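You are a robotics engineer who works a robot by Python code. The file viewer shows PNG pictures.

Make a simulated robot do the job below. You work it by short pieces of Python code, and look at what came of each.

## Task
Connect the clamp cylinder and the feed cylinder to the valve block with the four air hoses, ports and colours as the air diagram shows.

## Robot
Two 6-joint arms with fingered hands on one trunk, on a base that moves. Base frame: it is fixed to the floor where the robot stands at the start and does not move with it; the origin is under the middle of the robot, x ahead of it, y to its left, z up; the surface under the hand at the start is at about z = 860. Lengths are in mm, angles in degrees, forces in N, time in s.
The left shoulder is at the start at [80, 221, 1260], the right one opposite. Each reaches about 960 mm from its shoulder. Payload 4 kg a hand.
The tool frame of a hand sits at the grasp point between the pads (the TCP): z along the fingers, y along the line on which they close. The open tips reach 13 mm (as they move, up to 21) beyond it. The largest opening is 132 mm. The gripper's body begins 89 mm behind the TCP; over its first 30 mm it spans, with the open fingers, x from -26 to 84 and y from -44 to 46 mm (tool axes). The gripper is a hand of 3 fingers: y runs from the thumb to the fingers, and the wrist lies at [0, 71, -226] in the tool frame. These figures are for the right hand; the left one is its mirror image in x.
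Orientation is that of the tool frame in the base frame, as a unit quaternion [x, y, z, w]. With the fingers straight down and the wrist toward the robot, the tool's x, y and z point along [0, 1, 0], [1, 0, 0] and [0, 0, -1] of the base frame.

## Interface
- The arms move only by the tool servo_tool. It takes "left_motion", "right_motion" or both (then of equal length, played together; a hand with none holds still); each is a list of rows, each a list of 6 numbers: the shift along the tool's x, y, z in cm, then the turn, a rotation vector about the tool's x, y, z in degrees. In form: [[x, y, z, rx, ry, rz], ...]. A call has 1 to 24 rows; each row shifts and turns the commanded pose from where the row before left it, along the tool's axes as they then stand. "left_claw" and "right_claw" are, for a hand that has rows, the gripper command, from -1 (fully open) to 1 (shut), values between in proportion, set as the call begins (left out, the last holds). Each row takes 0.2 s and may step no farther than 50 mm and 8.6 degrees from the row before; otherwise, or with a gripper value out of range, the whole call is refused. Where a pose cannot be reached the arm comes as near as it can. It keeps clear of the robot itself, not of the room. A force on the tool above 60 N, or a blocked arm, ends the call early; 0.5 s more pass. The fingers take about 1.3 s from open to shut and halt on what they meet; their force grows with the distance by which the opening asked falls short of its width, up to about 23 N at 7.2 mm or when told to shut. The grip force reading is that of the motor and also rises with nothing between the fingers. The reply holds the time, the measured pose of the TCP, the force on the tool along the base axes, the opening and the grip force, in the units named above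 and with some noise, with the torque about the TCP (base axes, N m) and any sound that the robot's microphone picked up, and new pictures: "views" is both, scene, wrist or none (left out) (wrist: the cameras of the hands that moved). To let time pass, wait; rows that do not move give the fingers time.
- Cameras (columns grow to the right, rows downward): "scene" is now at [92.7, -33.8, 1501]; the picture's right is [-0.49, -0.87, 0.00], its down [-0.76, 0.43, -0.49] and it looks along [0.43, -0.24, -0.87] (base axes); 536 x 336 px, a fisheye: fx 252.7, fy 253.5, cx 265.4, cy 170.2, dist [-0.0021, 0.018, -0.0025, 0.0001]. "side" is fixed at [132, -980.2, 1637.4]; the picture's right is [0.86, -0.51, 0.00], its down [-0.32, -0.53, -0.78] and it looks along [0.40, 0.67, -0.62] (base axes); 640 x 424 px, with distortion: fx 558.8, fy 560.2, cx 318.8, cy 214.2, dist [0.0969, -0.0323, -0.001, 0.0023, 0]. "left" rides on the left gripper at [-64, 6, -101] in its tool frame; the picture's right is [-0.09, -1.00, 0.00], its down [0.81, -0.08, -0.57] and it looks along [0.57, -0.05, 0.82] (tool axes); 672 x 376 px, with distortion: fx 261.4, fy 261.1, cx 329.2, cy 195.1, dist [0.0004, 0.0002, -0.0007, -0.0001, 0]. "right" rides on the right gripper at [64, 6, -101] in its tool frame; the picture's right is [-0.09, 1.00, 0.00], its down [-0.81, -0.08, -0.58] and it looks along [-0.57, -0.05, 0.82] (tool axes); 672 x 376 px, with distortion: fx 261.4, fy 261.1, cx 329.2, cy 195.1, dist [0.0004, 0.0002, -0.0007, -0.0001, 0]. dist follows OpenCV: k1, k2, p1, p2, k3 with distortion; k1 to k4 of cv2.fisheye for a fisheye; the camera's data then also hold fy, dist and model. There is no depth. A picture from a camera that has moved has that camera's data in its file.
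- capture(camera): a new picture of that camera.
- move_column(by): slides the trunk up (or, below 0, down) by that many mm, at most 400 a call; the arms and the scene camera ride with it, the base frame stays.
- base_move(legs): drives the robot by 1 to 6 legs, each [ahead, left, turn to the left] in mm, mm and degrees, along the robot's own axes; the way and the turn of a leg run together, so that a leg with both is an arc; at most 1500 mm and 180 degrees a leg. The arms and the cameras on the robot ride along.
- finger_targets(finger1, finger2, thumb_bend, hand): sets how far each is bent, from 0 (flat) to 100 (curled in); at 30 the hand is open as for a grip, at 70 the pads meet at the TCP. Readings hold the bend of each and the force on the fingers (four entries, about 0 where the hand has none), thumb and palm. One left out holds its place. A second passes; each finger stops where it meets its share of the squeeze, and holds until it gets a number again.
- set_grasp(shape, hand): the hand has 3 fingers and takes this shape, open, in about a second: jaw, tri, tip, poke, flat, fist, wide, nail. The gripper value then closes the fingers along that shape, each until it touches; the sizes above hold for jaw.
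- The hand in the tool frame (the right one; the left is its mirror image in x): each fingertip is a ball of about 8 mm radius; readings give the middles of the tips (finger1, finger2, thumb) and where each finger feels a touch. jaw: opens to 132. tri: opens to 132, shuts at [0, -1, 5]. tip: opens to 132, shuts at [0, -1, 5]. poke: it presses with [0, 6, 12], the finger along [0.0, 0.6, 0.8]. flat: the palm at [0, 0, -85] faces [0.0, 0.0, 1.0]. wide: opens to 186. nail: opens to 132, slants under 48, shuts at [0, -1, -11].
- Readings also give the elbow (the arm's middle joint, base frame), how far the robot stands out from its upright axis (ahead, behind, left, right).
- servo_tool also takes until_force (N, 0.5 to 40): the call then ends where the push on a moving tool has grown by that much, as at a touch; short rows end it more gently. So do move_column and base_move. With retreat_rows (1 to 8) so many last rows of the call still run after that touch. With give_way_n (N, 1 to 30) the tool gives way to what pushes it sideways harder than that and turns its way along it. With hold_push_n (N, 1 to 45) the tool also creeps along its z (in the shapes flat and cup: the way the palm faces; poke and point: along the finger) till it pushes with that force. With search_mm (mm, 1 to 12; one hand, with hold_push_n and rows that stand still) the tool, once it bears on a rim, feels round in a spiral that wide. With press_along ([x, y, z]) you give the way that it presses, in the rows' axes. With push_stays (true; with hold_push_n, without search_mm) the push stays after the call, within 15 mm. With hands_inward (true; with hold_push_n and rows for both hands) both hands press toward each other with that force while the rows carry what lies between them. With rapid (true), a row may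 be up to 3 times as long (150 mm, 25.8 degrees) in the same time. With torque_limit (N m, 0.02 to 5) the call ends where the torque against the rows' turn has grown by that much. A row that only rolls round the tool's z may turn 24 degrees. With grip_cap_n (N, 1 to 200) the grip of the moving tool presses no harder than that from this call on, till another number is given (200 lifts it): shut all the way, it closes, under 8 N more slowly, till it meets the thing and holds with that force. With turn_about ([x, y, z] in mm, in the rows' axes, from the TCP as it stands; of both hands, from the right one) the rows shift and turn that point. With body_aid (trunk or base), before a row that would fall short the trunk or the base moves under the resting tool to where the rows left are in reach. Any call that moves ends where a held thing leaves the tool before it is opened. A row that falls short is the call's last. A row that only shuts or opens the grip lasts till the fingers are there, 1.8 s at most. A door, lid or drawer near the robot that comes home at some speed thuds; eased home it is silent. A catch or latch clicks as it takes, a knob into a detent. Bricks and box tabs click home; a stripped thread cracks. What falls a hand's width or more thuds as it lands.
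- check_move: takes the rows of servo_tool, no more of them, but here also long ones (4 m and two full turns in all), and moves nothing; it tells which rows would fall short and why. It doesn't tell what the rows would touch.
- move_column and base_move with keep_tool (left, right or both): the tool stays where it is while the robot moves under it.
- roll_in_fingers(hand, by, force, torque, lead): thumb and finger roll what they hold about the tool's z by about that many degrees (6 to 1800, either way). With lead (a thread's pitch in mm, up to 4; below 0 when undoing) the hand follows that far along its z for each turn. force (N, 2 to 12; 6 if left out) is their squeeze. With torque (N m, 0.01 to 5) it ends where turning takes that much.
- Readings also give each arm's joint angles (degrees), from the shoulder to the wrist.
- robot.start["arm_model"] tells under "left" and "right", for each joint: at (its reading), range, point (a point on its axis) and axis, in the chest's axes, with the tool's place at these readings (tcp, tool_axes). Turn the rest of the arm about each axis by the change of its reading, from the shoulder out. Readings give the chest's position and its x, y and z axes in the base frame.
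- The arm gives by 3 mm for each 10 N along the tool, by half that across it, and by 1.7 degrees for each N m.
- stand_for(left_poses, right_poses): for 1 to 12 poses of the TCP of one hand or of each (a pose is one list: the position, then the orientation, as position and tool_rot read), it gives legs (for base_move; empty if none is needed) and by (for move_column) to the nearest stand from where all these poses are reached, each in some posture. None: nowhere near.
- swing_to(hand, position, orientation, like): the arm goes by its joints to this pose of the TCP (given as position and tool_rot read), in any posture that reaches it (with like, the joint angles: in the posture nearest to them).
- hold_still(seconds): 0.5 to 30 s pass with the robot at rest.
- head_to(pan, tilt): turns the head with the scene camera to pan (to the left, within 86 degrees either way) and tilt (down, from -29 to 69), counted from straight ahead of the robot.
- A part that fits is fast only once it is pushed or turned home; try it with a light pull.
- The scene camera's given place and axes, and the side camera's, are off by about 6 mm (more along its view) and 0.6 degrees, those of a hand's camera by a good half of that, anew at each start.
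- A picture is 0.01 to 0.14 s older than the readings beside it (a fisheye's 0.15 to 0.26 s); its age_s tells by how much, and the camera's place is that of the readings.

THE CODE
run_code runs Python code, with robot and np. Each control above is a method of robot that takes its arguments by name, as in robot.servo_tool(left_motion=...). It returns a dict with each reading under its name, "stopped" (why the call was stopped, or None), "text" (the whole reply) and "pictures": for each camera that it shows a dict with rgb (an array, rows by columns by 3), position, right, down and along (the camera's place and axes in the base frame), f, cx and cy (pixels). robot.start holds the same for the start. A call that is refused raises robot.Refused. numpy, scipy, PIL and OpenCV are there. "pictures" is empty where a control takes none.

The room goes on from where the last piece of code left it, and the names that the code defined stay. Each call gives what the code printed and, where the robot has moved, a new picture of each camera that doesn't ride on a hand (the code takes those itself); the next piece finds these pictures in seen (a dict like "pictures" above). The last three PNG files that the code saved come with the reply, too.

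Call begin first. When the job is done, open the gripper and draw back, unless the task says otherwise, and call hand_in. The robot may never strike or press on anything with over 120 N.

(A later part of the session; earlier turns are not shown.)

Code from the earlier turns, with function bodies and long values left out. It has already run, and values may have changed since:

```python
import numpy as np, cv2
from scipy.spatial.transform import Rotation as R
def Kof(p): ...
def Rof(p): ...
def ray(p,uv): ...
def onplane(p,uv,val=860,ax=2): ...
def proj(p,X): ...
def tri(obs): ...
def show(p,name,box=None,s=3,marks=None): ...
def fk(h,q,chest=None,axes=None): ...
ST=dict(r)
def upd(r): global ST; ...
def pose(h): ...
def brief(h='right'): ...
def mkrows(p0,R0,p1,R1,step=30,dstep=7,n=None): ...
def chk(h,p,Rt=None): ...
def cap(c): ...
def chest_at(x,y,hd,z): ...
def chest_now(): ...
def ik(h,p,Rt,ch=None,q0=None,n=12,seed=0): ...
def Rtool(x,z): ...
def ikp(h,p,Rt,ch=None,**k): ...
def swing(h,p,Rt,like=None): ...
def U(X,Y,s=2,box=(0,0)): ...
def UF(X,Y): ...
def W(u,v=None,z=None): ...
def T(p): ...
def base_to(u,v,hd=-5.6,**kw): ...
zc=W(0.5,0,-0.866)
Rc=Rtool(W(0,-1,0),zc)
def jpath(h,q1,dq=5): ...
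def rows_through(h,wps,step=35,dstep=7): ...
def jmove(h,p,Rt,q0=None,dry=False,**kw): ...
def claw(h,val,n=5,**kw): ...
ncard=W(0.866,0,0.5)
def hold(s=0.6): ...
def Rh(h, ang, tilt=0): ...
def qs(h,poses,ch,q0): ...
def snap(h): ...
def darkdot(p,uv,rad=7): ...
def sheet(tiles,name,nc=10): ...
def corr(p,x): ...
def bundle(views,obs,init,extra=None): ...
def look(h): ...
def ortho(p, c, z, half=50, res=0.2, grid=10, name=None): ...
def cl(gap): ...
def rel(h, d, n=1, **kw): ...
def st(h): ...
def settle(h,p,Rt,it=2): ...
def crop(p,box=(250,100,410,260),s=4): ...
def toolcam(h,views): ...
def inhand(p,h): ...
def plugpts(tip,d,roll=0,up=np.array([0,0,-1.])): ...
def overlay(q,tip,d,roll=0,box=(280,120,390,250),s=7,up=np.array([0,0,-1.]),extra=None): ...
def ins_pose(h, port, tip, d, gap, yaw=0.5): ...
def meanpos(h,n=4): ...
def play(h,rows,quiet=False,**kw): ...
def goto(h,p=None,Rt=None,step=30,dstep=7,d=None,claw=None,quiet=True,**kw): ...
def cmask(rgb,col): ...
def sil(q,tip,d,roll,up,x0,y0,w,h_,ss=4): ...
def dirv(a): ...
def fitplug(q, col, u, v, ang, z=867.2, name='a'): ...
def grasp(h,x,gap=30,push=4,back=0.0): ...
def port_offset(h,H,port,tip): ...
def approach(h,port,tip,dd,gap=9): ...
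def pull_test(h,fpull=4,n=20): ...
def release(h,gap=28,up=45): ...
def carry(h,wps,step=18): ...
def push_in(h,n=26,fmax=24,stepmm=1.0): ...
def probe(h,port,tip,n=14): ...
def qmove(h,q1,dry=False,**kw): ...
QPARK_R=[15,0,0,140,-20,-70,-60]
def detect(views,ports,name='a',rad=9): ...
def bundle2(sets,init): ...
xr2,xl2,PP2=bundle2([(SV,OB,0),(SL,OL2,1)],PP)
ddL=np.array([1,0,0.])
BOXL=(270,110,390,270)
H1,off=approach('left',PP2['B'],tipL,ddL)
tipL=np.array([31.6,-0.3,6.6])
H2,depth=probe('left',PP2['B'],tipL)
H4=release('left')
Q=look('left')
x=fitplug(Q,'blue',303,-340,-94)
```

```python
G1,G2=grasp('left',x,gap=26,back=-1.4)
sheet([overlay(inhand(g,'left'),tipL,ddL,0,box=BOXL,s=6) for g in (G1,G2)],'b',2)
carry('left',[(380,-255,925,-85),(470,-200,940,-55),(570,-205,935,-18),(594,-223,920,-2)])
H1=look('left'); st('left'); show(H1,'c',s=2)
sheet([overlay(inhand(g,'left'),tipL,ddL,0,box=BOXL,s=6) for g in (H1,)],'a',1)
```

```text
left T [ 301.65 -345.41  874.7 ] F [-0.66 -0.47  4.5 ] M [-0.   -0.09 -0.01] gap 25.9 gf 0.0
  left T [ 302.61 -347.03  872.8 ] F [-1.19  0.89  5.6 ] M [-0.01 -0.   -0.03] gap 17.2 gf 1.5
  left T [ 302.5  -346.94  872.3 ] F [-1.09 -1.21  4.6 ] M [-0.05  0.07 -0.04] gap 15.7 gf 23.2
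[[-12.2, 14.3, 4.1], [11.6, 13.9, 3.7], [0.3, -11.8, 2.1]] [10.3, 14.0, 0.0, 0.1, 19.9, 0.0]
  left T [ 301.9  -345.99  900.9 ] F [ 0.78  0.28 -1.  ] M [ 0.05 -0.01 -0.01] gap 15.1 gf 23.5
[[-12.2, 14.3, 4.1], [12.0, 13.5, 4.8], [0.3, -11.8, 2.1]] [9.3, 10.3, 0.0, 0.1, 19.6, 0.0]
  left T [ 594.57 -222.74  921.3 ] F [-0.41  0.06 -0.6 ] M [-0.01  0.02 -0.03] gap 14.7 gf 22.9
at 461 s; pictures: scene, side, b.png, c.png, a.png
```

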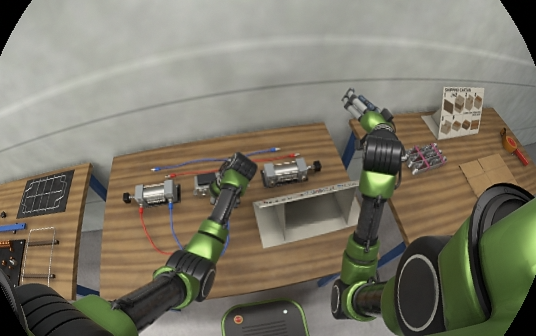

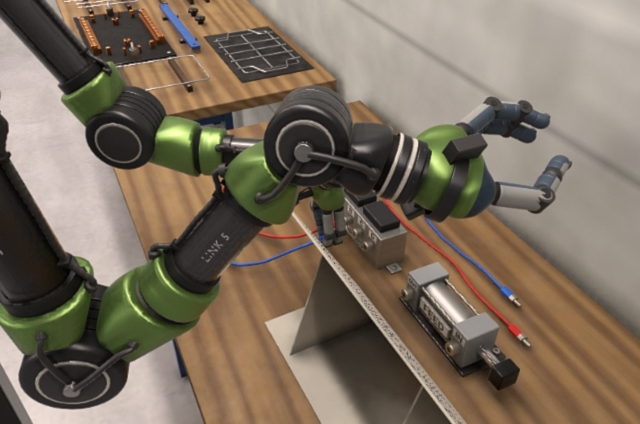

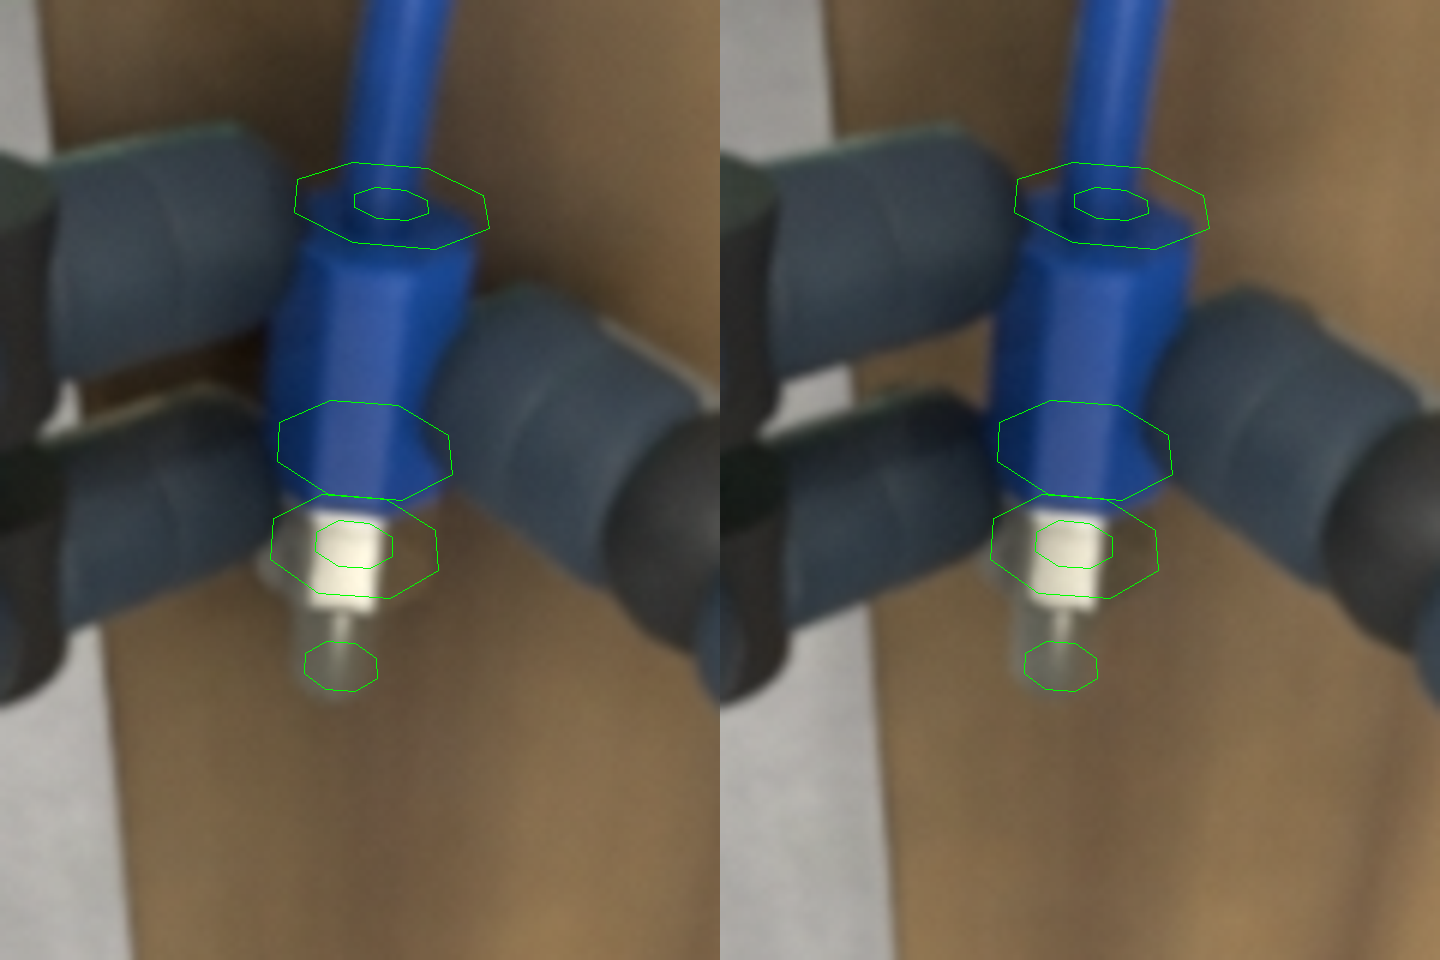

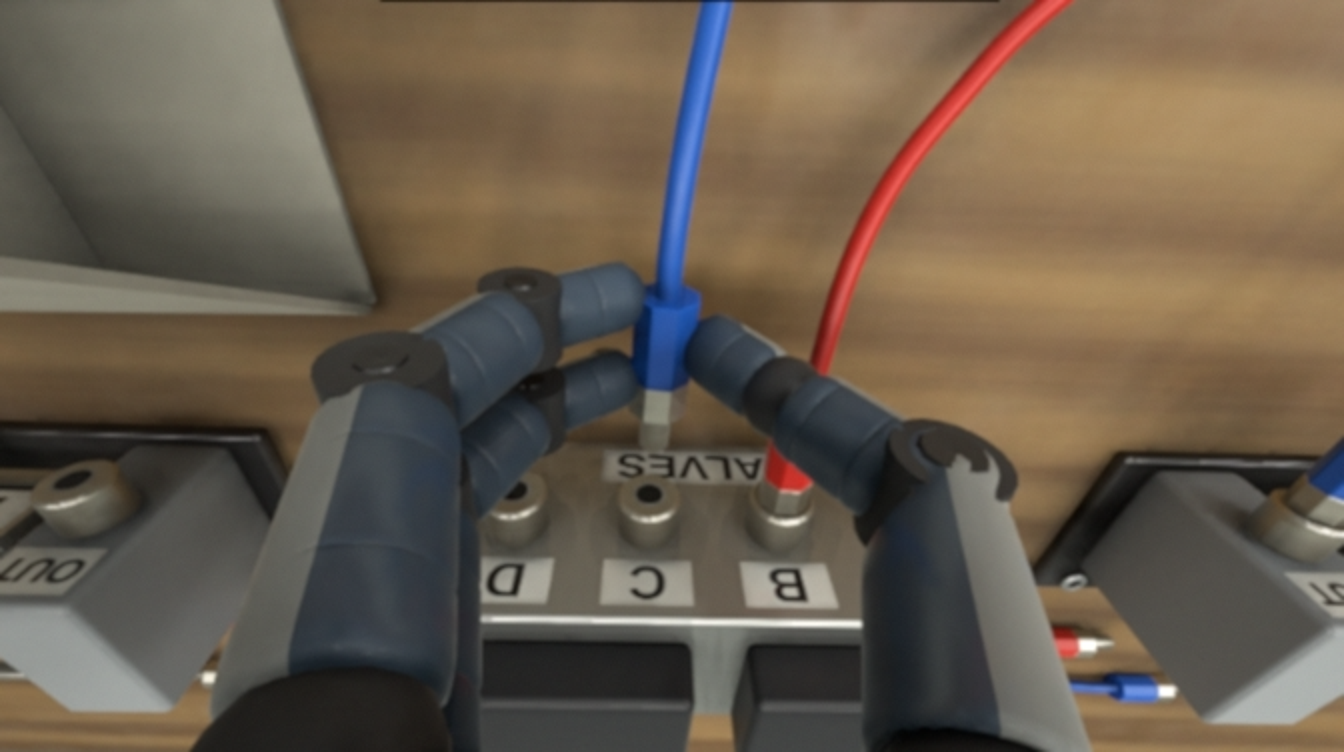

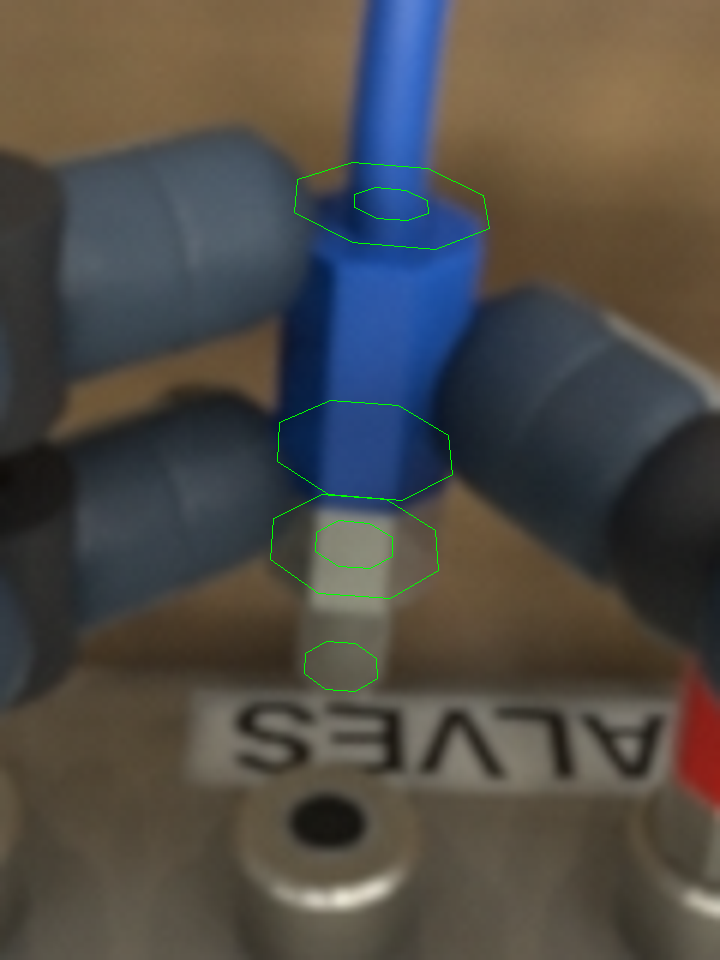

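```python
def insert(h,port,tip,dd,box,dz=0.4):
    H1,off=approach(h,port,tip,dd); print(off)
    rel(h,[0,off[1],off[2]+dz]); rel(h,[off[0]-2,0,0],n=4); H2=look(h); st(h)
    H3,depth=probe(h,port,tip); ims=[H2,H3]; ok=False
    if depth>2.2:
        ok=push_in(h); ims=[H3,look(h)]
    sheet([overlay(inhand(g,h),tip,dd,0,box=box,s=6) for g in ims],'a',2); return ok
tipL=np.array([32.7,-0.4,6.5])
ok=insert('left',PP2['C'],tipL,ddL,BOXL)
```

```text
no dot
port in tool: readings [40.71 -1.79  7.82] picture [40.71 -1.79  7.82]  tip->port (u,v,z) [ 8.    1.46 -1.29]
no dot
port in tool: readings [40.81 -1.8   7.72] picture [40.81 -1.8   7.72]  tip->port (u,v,z) [ 8.1   1.47 -1.19]
no dot
port in tool: readings [40.81 -1.8   7.72] picture [40.81 -1.8   7.72]  tip->port (u,v,z) [ 8.1   1.47 -1.19]
  left T [ 617.37 -226.74  911.6 ] F [0.49 0.15 0.1 ] M [ 0.04 -0.03  0.02] gap 14.7 gf 23.0
[ 8.07  1.47 -1.23]
  left T [ 623.51 -225.83  910.6 ] F [ 0.54 -0.35 -0.5 ] M [ 0.03 -0.01 -0.02] gap 14.7 gf 22.6
  >> ["stopped in row 9 (left hand): the force on the tool changed by as much as was asked; the commanded pose now lies on the row's line, as far along as the tool got"]
  left T [ 627.46 -225.14  911.6 ] F [-1.33 -0.83 -0.7 ] M [ 0.04 -0.02 -0.03] gap 14.7 gf 23.5
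depth 2.0040732981691463
at 470 s; pictures: scene, side, a.png
```

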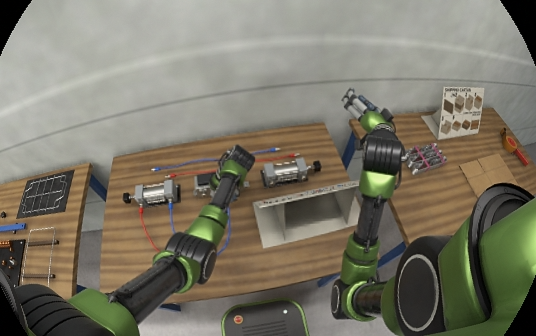

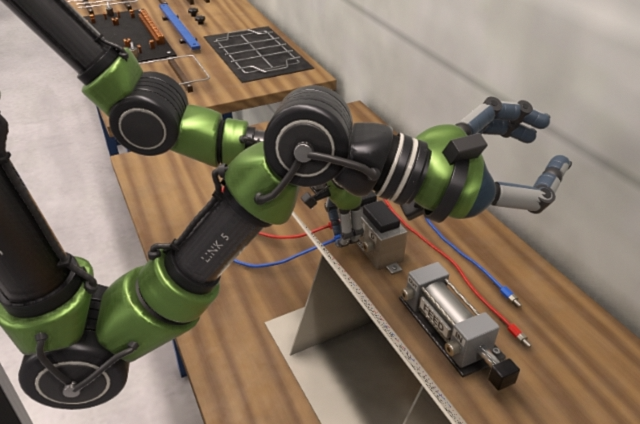

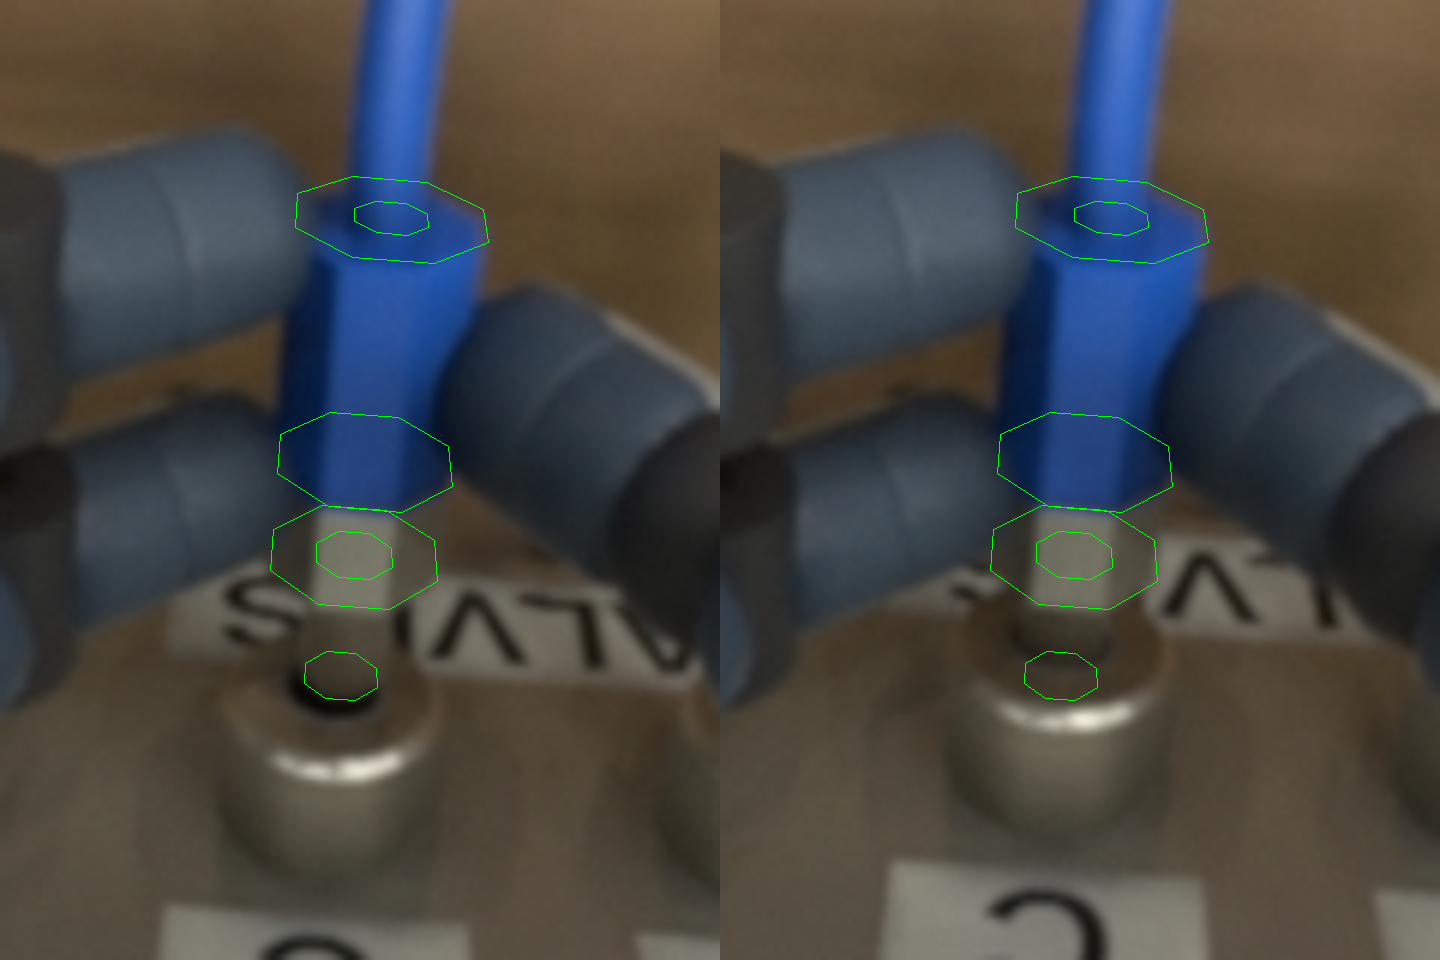

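```python
ok=push_in('left'); H3=look('left'); ims=[H3]
if ok: ims.append(pull_test('left'))
sheet([overlay(inhand(g,'left'),tipL,ddL,0,box=BOXL,s=6) for g in ims],'a',2)
```

```text
0 [ 627.57 -225.23  911.1 ] [-3.93 -0.89 -0.2 ] 14.7
1 [ 627.88 -225.3   911.2 ] [-5.16 -0.71  0.3 ] 14.7
2 [ 631.61 -226.45  910.5 ] [-3.61 -0.05  0.6 ] 14.7
3 [ 631.71 -226.44  910.7 ] [-3.48 -0.34 -0.3 ] 14.7
4 [ 632.32 -224.47  911.1 ] [-4.09 -0.3   0.5 ] 14.7
5 [ 632.52 -224.45  911.  ] [-3.71 -0.06  0.3 ] 14.7
6 [ 632.51 -226.36  910.2 ] [-7.19 -0.4   0.2 ] 14.7
7 [ 632.77 -225.93  910.1 ] [-8.09 -1.5   1.6 ] 14.7
8 [ 632.65 -226.75  909.9 ] [-9.02 -1.29  1.3 ] 14.7
9 [ 632.5  -225.25  909.6 ] [-11.92  -1.37   2.1 ] 14.7
10 [ 632.83 -225.52  909.5 ] [-12.34  -1.21   2.4 ] 14.7
11 [ 635.43 -226.47  910.8 ] [-14.46  -1.12   2.7 ] 14.7
12 [ 635.72 -226.34  911.1 ] [-15.8   -1.75   1.4 ] 14.7
  >> ['heard: snap']
13 [ 637.76 -225.64  910.5 ] [-11.67  -1.95   2.1 ] 14.7
14 [ 638.05 -225.51  910.9 ] [-12.21  -2.5    1.  ] 14.7
15 [ 638.36 -224.58  910.9 ] [-12.35  -2.12   2.3 ] 14.7
0 [ 638.27 -224.69  911.3 ] [-9.1  -0.49  0.7 ]
1 [ 638.08 -224.81  911.4 ] [-5.05 -0.8  -0.3 ]
2 [ 638.48 -224.77  910.3 ] [-1.77  1.64 -0.6 ]
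3 [ 638.37 -224.68  910.3 ] [ 1.4  -0.97 -1.1 ]
4 [ 638.17 -224.7   910.3 ] [ 4.29  0.32 -1.  ]
  left T [ 638.37 -224.68  910.3 ] F [-0.77 -1.38  0.2 ] M [ 0.   -0.01 -0.04] gap 14.6 gf 23.4
at 488 s; pictures: scene, side, a.png
```

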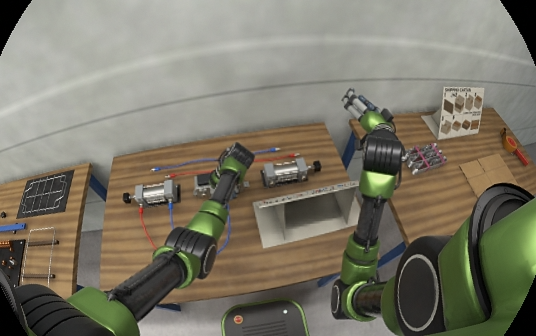

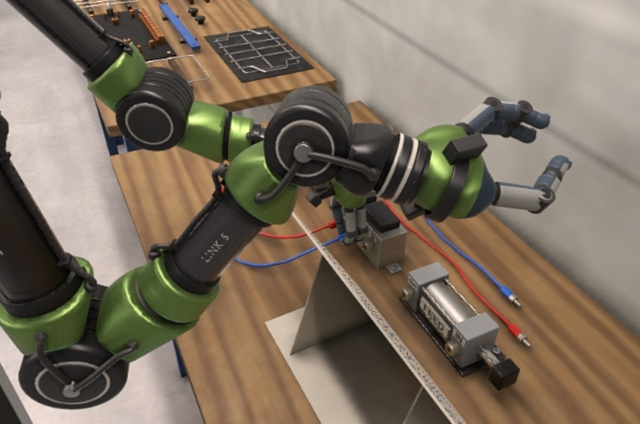

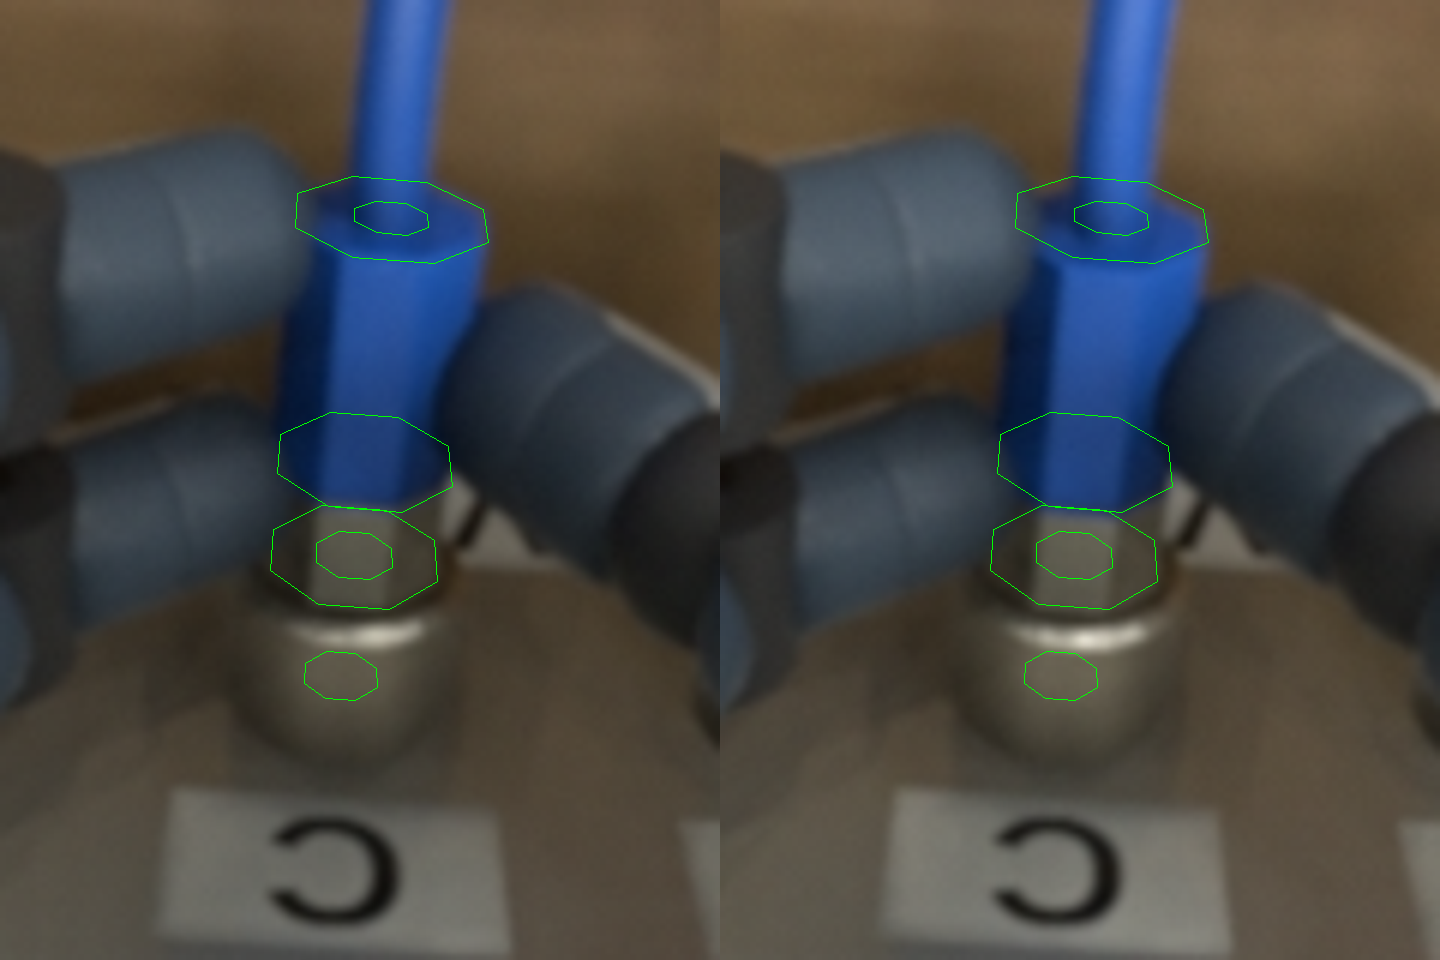

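```python
H4=release('left',gap=25); show(H4,'b',s=2)
carry('left',[(620,-190,985,-10)])
goto('left',W(600,-150,1000),Rh('left',-10,15))
qmove('left',QPARK_R)
r=upd(robot.head_to(pan=0,tilt=60)); sc3=r['pictures']['scene']
ortho(sc3,(640,-200),864,half=560,res=1.0,grid=100,name='a')
```

```text
left T [ 634.58 -222.94  956.1 ] F [-0.89 -0.19 -0.3 ] M [-0.02 -0.01  0.  ] gap 26.0 gf 0.0
tcp range [ 620.52 -131.45 1025.69] [ 673.27   68.91 1340.03] end [ 638.07   68.91 1340.03] elbow [ 169.31  -41.58 1144.37] wrist [ 410.58   20.08 1382.  ] z axis [ 1.   -0.07 -0.06]
t 498.3 left pos [ 637.4    4.  1342.7] q [ 14.6  -0.4   0.  141.  -20.4 -70.4 -60.1] F [-0.2  0.  -0.5] M [-0.01, -0.03, 0.0] gap 26.0 gf 0.1 stop None
at 499 s; pictures: scene, side, b.png, a.png
```

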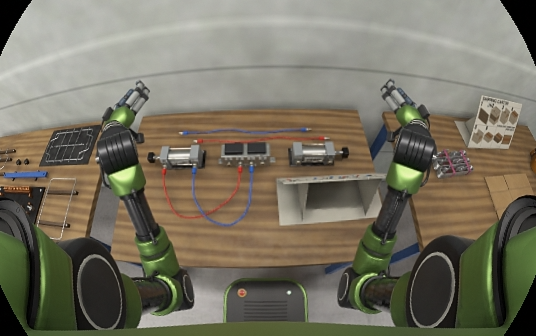

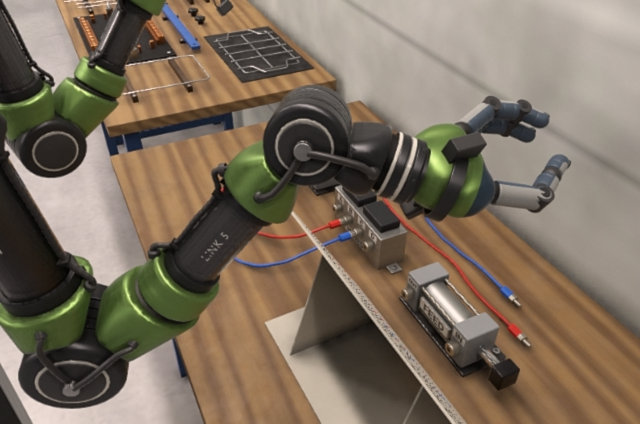

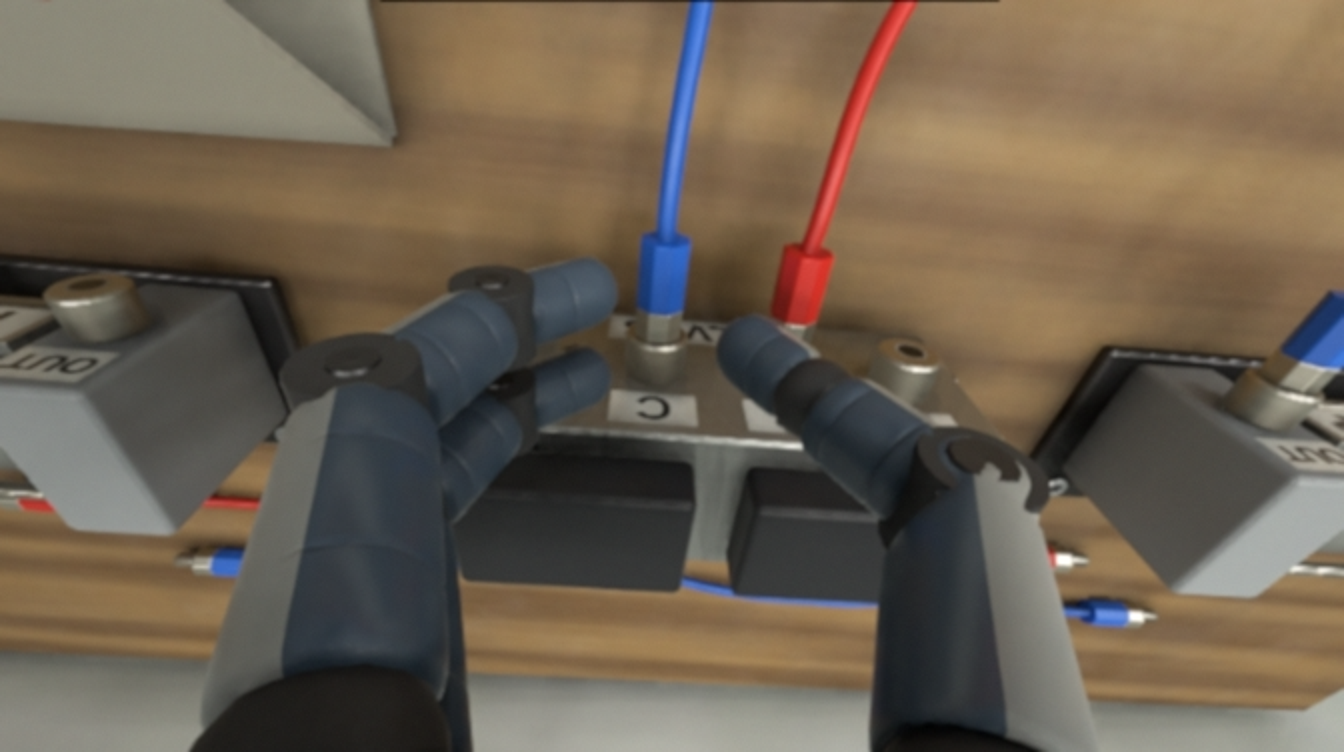

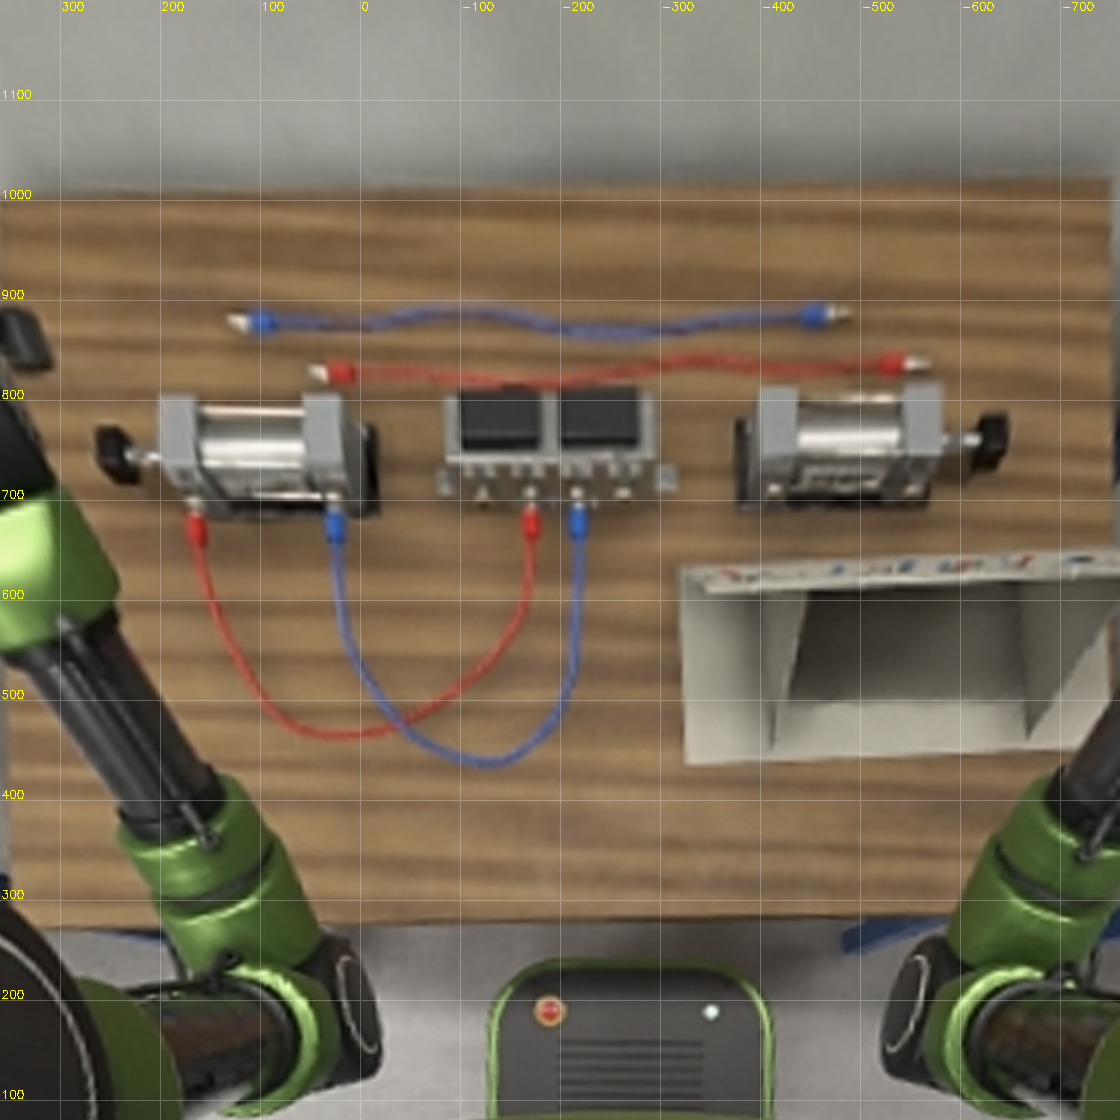

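```python
upd(robot.move_column(by=58)); print(ST['chest position'])
base_to(-40,-140)
upd(robot.set_grasp(shape='jaw',hand='right')); claw('right',0.2,4)
top2=W(475,-530,1119)
pa=jmove('right',top2-130*zc,Rc,q0=[33,-11,0,137,35,-64,150],dry=True)
for a in pa[::4]: print(T(a[0]),T(a[1].apply([0,0,1])),T(a[2][5]))
```

```text
[25.7, -274.8, 1575.9]
base [ -37.28 -136.29] -6.5 None
target q [ 40.53  -9.53   0.   139.64  40.78 -71.3  147.89] tcp range [ 410.   -633.69 1231.58] [ 539.6  -493.78 1428.85]
[ 539.6  -493.78 1406.35] [ 1.    0.03 -0.  ] [ 312.23 -439.12 1440.89]
[ 533.78 -514.41 1422.15] [ 0.98 -0.08  0.17] [ 306.81 -449.87 1435.94]
[ 522.42 -542.68 1428.85] [ 0.93 -0.24  0.27] [ 300.88 -460.29 1431.02]
[ 506.88 -574.01 1423.5 ] [ 0.85 -0.43  0.29] [ 294.48 -470.33 1426.13]
[ 488.85 -602.96 1405.38] [ 0.76 -0.61  0.21] [ 287.62 -479.98 1421.26]
[ 470.11 -624.22 1376.11] [ 0.67 -0.74  0.04] [ 280.32 -489.21 1416.43]
[ 452.36 -633.55 1339.54] [ 0.59 -0.79 -0.18] [ 272.62 -498.   1411.63]
[ 436.99 -628.58 1301.05] [ 0.52 -0.74 -0.43] [ 264.55 -506.34 1406.86]
[ 424.88 -609.36 1266.7 ] [ 0.49 -0.59 -0.65] [ 256.11 -514.19 1402.12]
[ 416.32 -578.34 1242.16] [ 0.48 -0.36 -0.8 ] [ 247.35 -521.55 1397.42]
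[ 410.95 -540.04 1231.69] [ 0.49 -0.07 -0.87] [ 238.3  -528.4  1392.76]
at 507 s; pictures: scene, side
```

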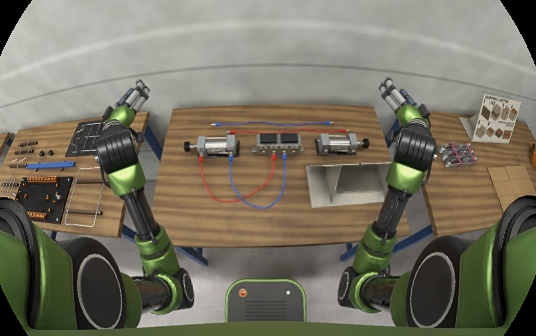

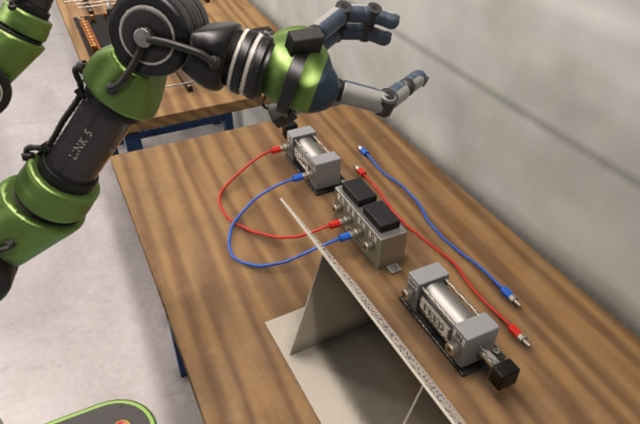

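```python
jmove('right',top2-120*zc,Rc,q0=[33,-11,0,137,35,-64,150])
goto('right',top2-50*zc,Rc,step=15)
def standmarks(u,v): return [W(u,v,1119),W(u,v+210,1119),W(u,v+100,1119),W(u+149,v+210,860),W(u-40,v+210,860)]
p1=look('right'); show(p1,'a',s=2,marks=proj(p1,standmarks(475,-530)))
```

```text
target q [ 39.82  -9.82   0.   138.19  40.58 -69.62 147.13] tcp range [ 415.   -632.68 1222.92] [ 539.76 -493.64 1427.  ]
t 516.6 right pos [ 360.4 -568.6 1222.3] q [ 40.5  -9.9   0.  138.5  41.2 -70.2 146.8] F [ 0.1 -0.3 -0.8] M [0.0, 0.02, -0.01] gap 52.5 gf 0.1 stop None
at 519 s; pictures: scene, side, a.png
```

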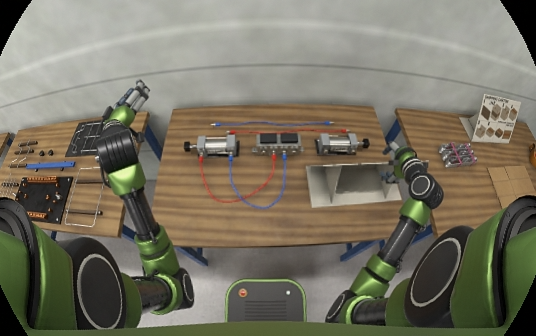

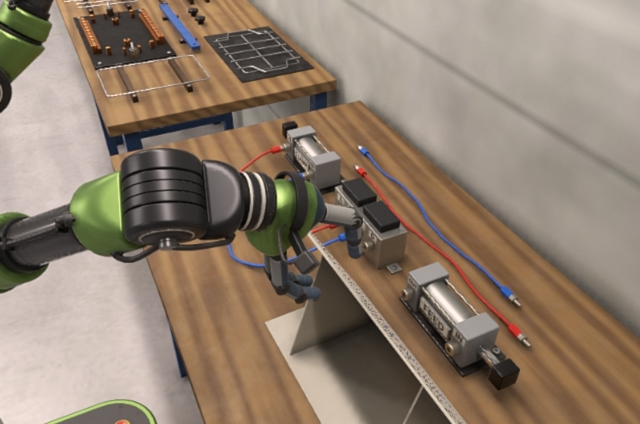

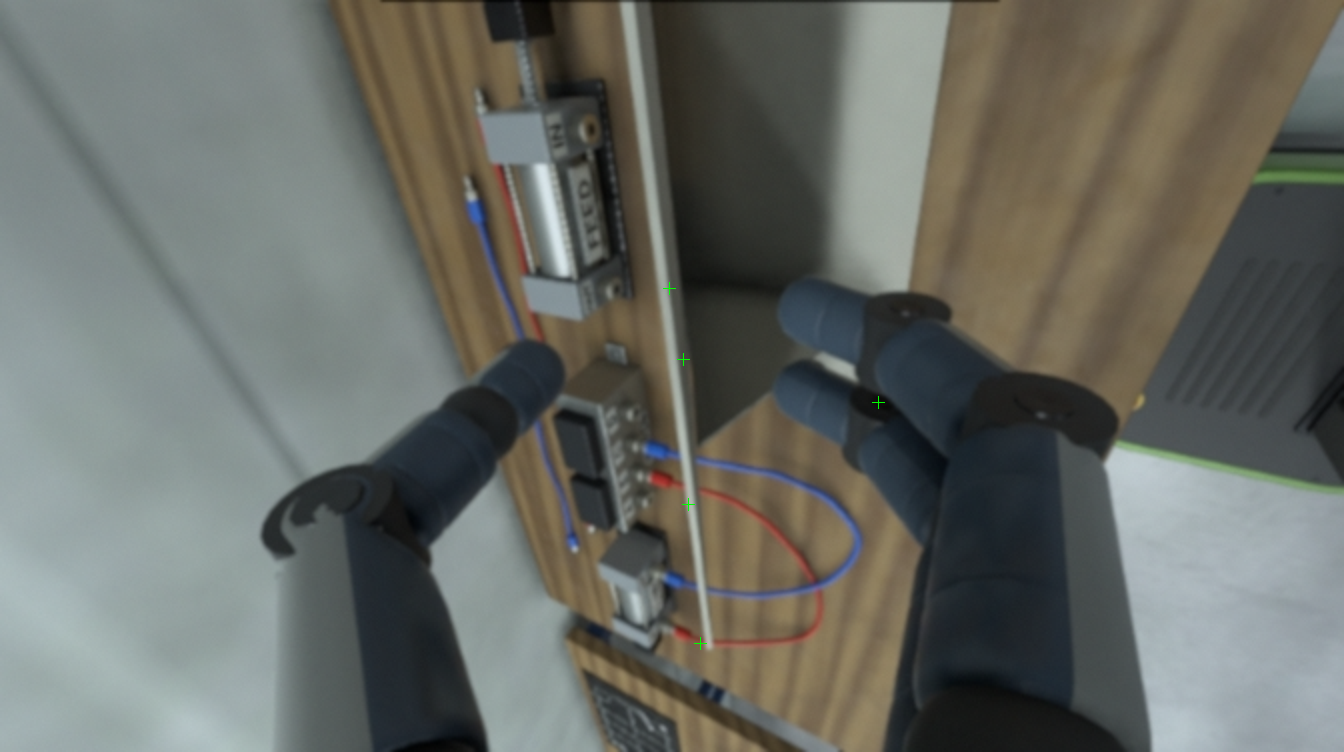

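```python
goto('right',top2+35*zc+1.0*ncard,Rc,step=15,until_force=4)
claw('right',0.75,4); claw('right',1,6); hold(); st('right'); print(ST['right_fingertips'],ST['right_finger forces'])
rel('right',[-4,0,1.5],n=3); hold(); st('right')
g0=T(ST['right_position'])
r=upd(robot.base_move(legs=[[-100,0,0]],until_force=6)); print(r['stopped']); st('right')
p1=look('right'); show(p1,'a',s=2)
```

```text
right T [ 493.74 -530.65 1088.6 ] F [0.9  1.09 0.1 ] M [0.01 0.04 0.05] gap 0.0 gf 22.7
[[11.6, 6.8, 4.2], [-12.5, 8.5, 5.2], [-0.1, -7.0, 3.4]] [10.7, 12.2, 0.0, 0.1, 21.9, 0.1]
  right T [ 489.72 -529.64 1089.5 ] F [-1.12  0.19 -0.5 ] M [-0.05  0.03 -0.01] gap 0.0 gf 23.2
None
  right T [ 391.9  -529.08 1090.1 ] F [-0.64  0.34  0.  ] M [-0.02  0.05  0.01] gap 0.0 gf 22.7
at 532 s; pictures: scene, side, a.png
```

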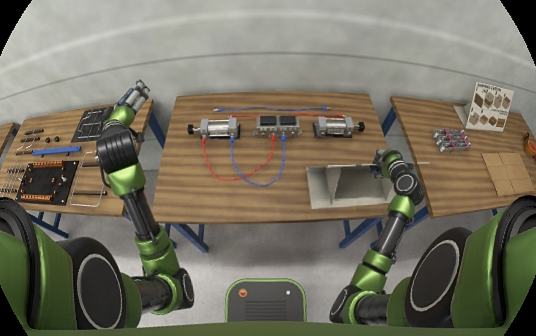

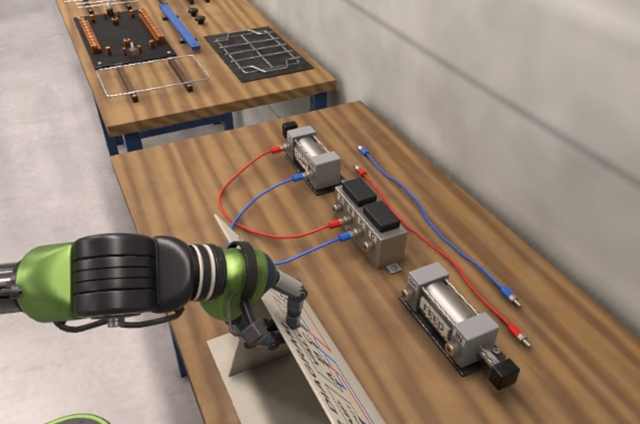

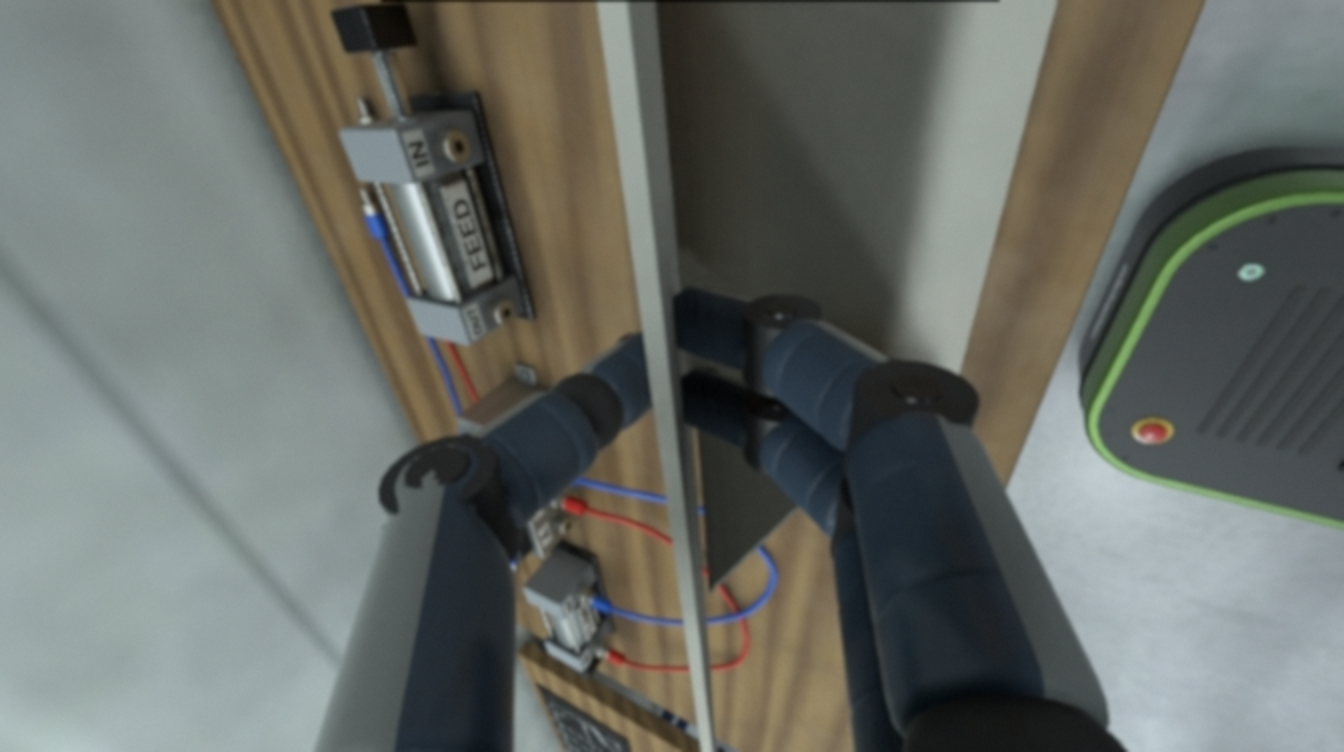

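```python
def base_by(du,dv,**kw):
    x,y,h=ST['robot x, y, heading']; d=R.from_euler('z',-h,degrees=True).apply(W(du,dv,0))
    r=upd(robot.base_move(legs=[[float(d[0]),float(d[1]),0]],**kw)); x,y,h=ST['robot x, y, heading']
    print('base',T([x,y,0])[:2],h,r['stopped']); return r
def drag_to(u,v,h='right',f=6):
    c=T(ST[h+'_position']); r=base_by(u-c[0],v-c[1],until_force=f); st(h); return r
r=drag_to(288,-528)
if not r['stopped']: r=drag_to(287,-330)
p1=look('right'); show(p1,'a',s=2)
```

```text
base [-239.28 -132.78] -6.4 None
  right T [ 288.33 -527.28 1088.7 ] F [-1.04  0.4   0.1 ] M [-0.01  0.03  0.02] gap 0.0 gf 23.2
base [-242.97   58.57] -6.2 None
  right T [ 281.53 -336.03 1088.6 ] F [0.55 0.56 0.4 ] M [-0.01  0.04 -0.02] gap 0.0 gf 23.1
at 539 s; pictures: scene, side, a.png
```

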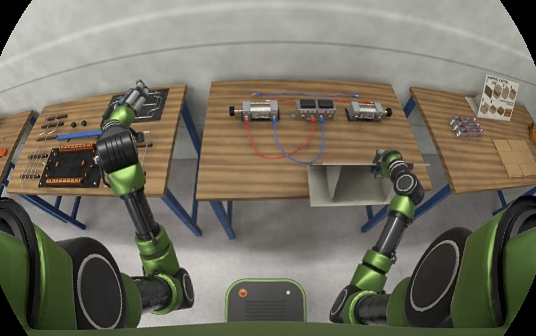

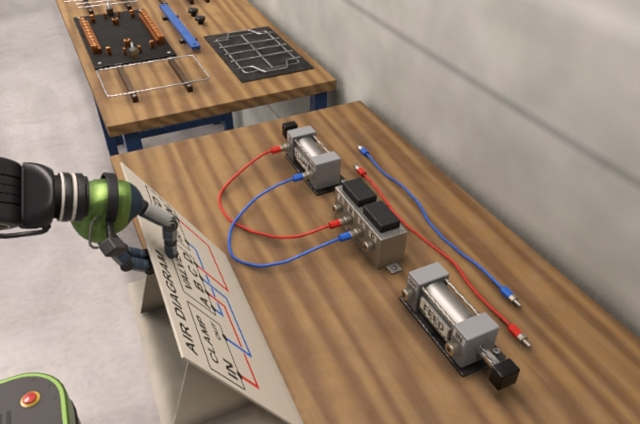

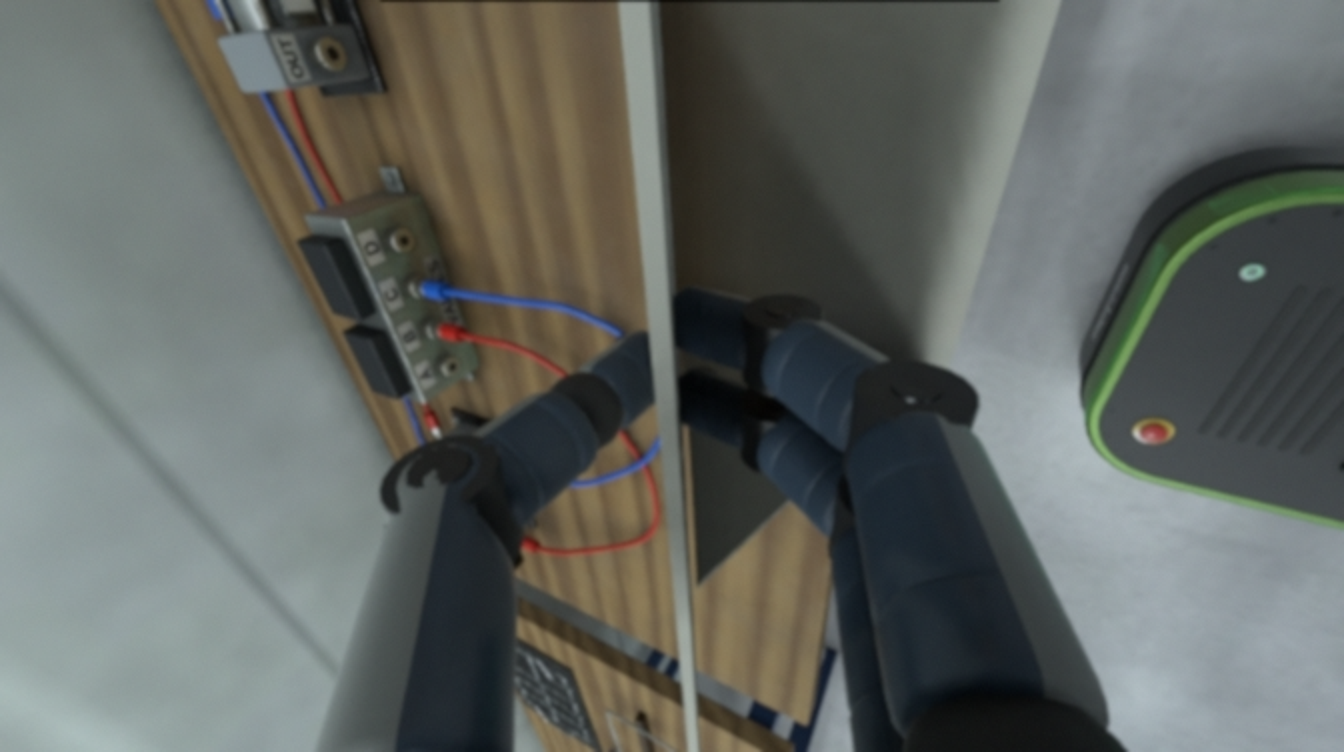

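```python
r=drag_to(283,-110)
sp=cap('side'); show(sp,'b',s=2)
if not r['stopped']: r=drag_to(285,125)
p1=look('right'); show(p1,'a',s=2)
```

```text
base [-242.63  284.58] -6.1 None
  right T [ 283.86 -114.85 1089.  ] F [-0.77  0.73 -0.1 ] M [-0.    0.02 -0.06] gap 0.0 gf 22.8
base [-238.09  522.16] -6.4 None
  right T [ 286.67  124.97 1087.5 ] F [ 0.41 -0.06 -1.  ] M [-0.02  0.01 -0.01] gap 0.0 gf 23.0
at 550 s; pictures: scene, side, b.png, a.png
```

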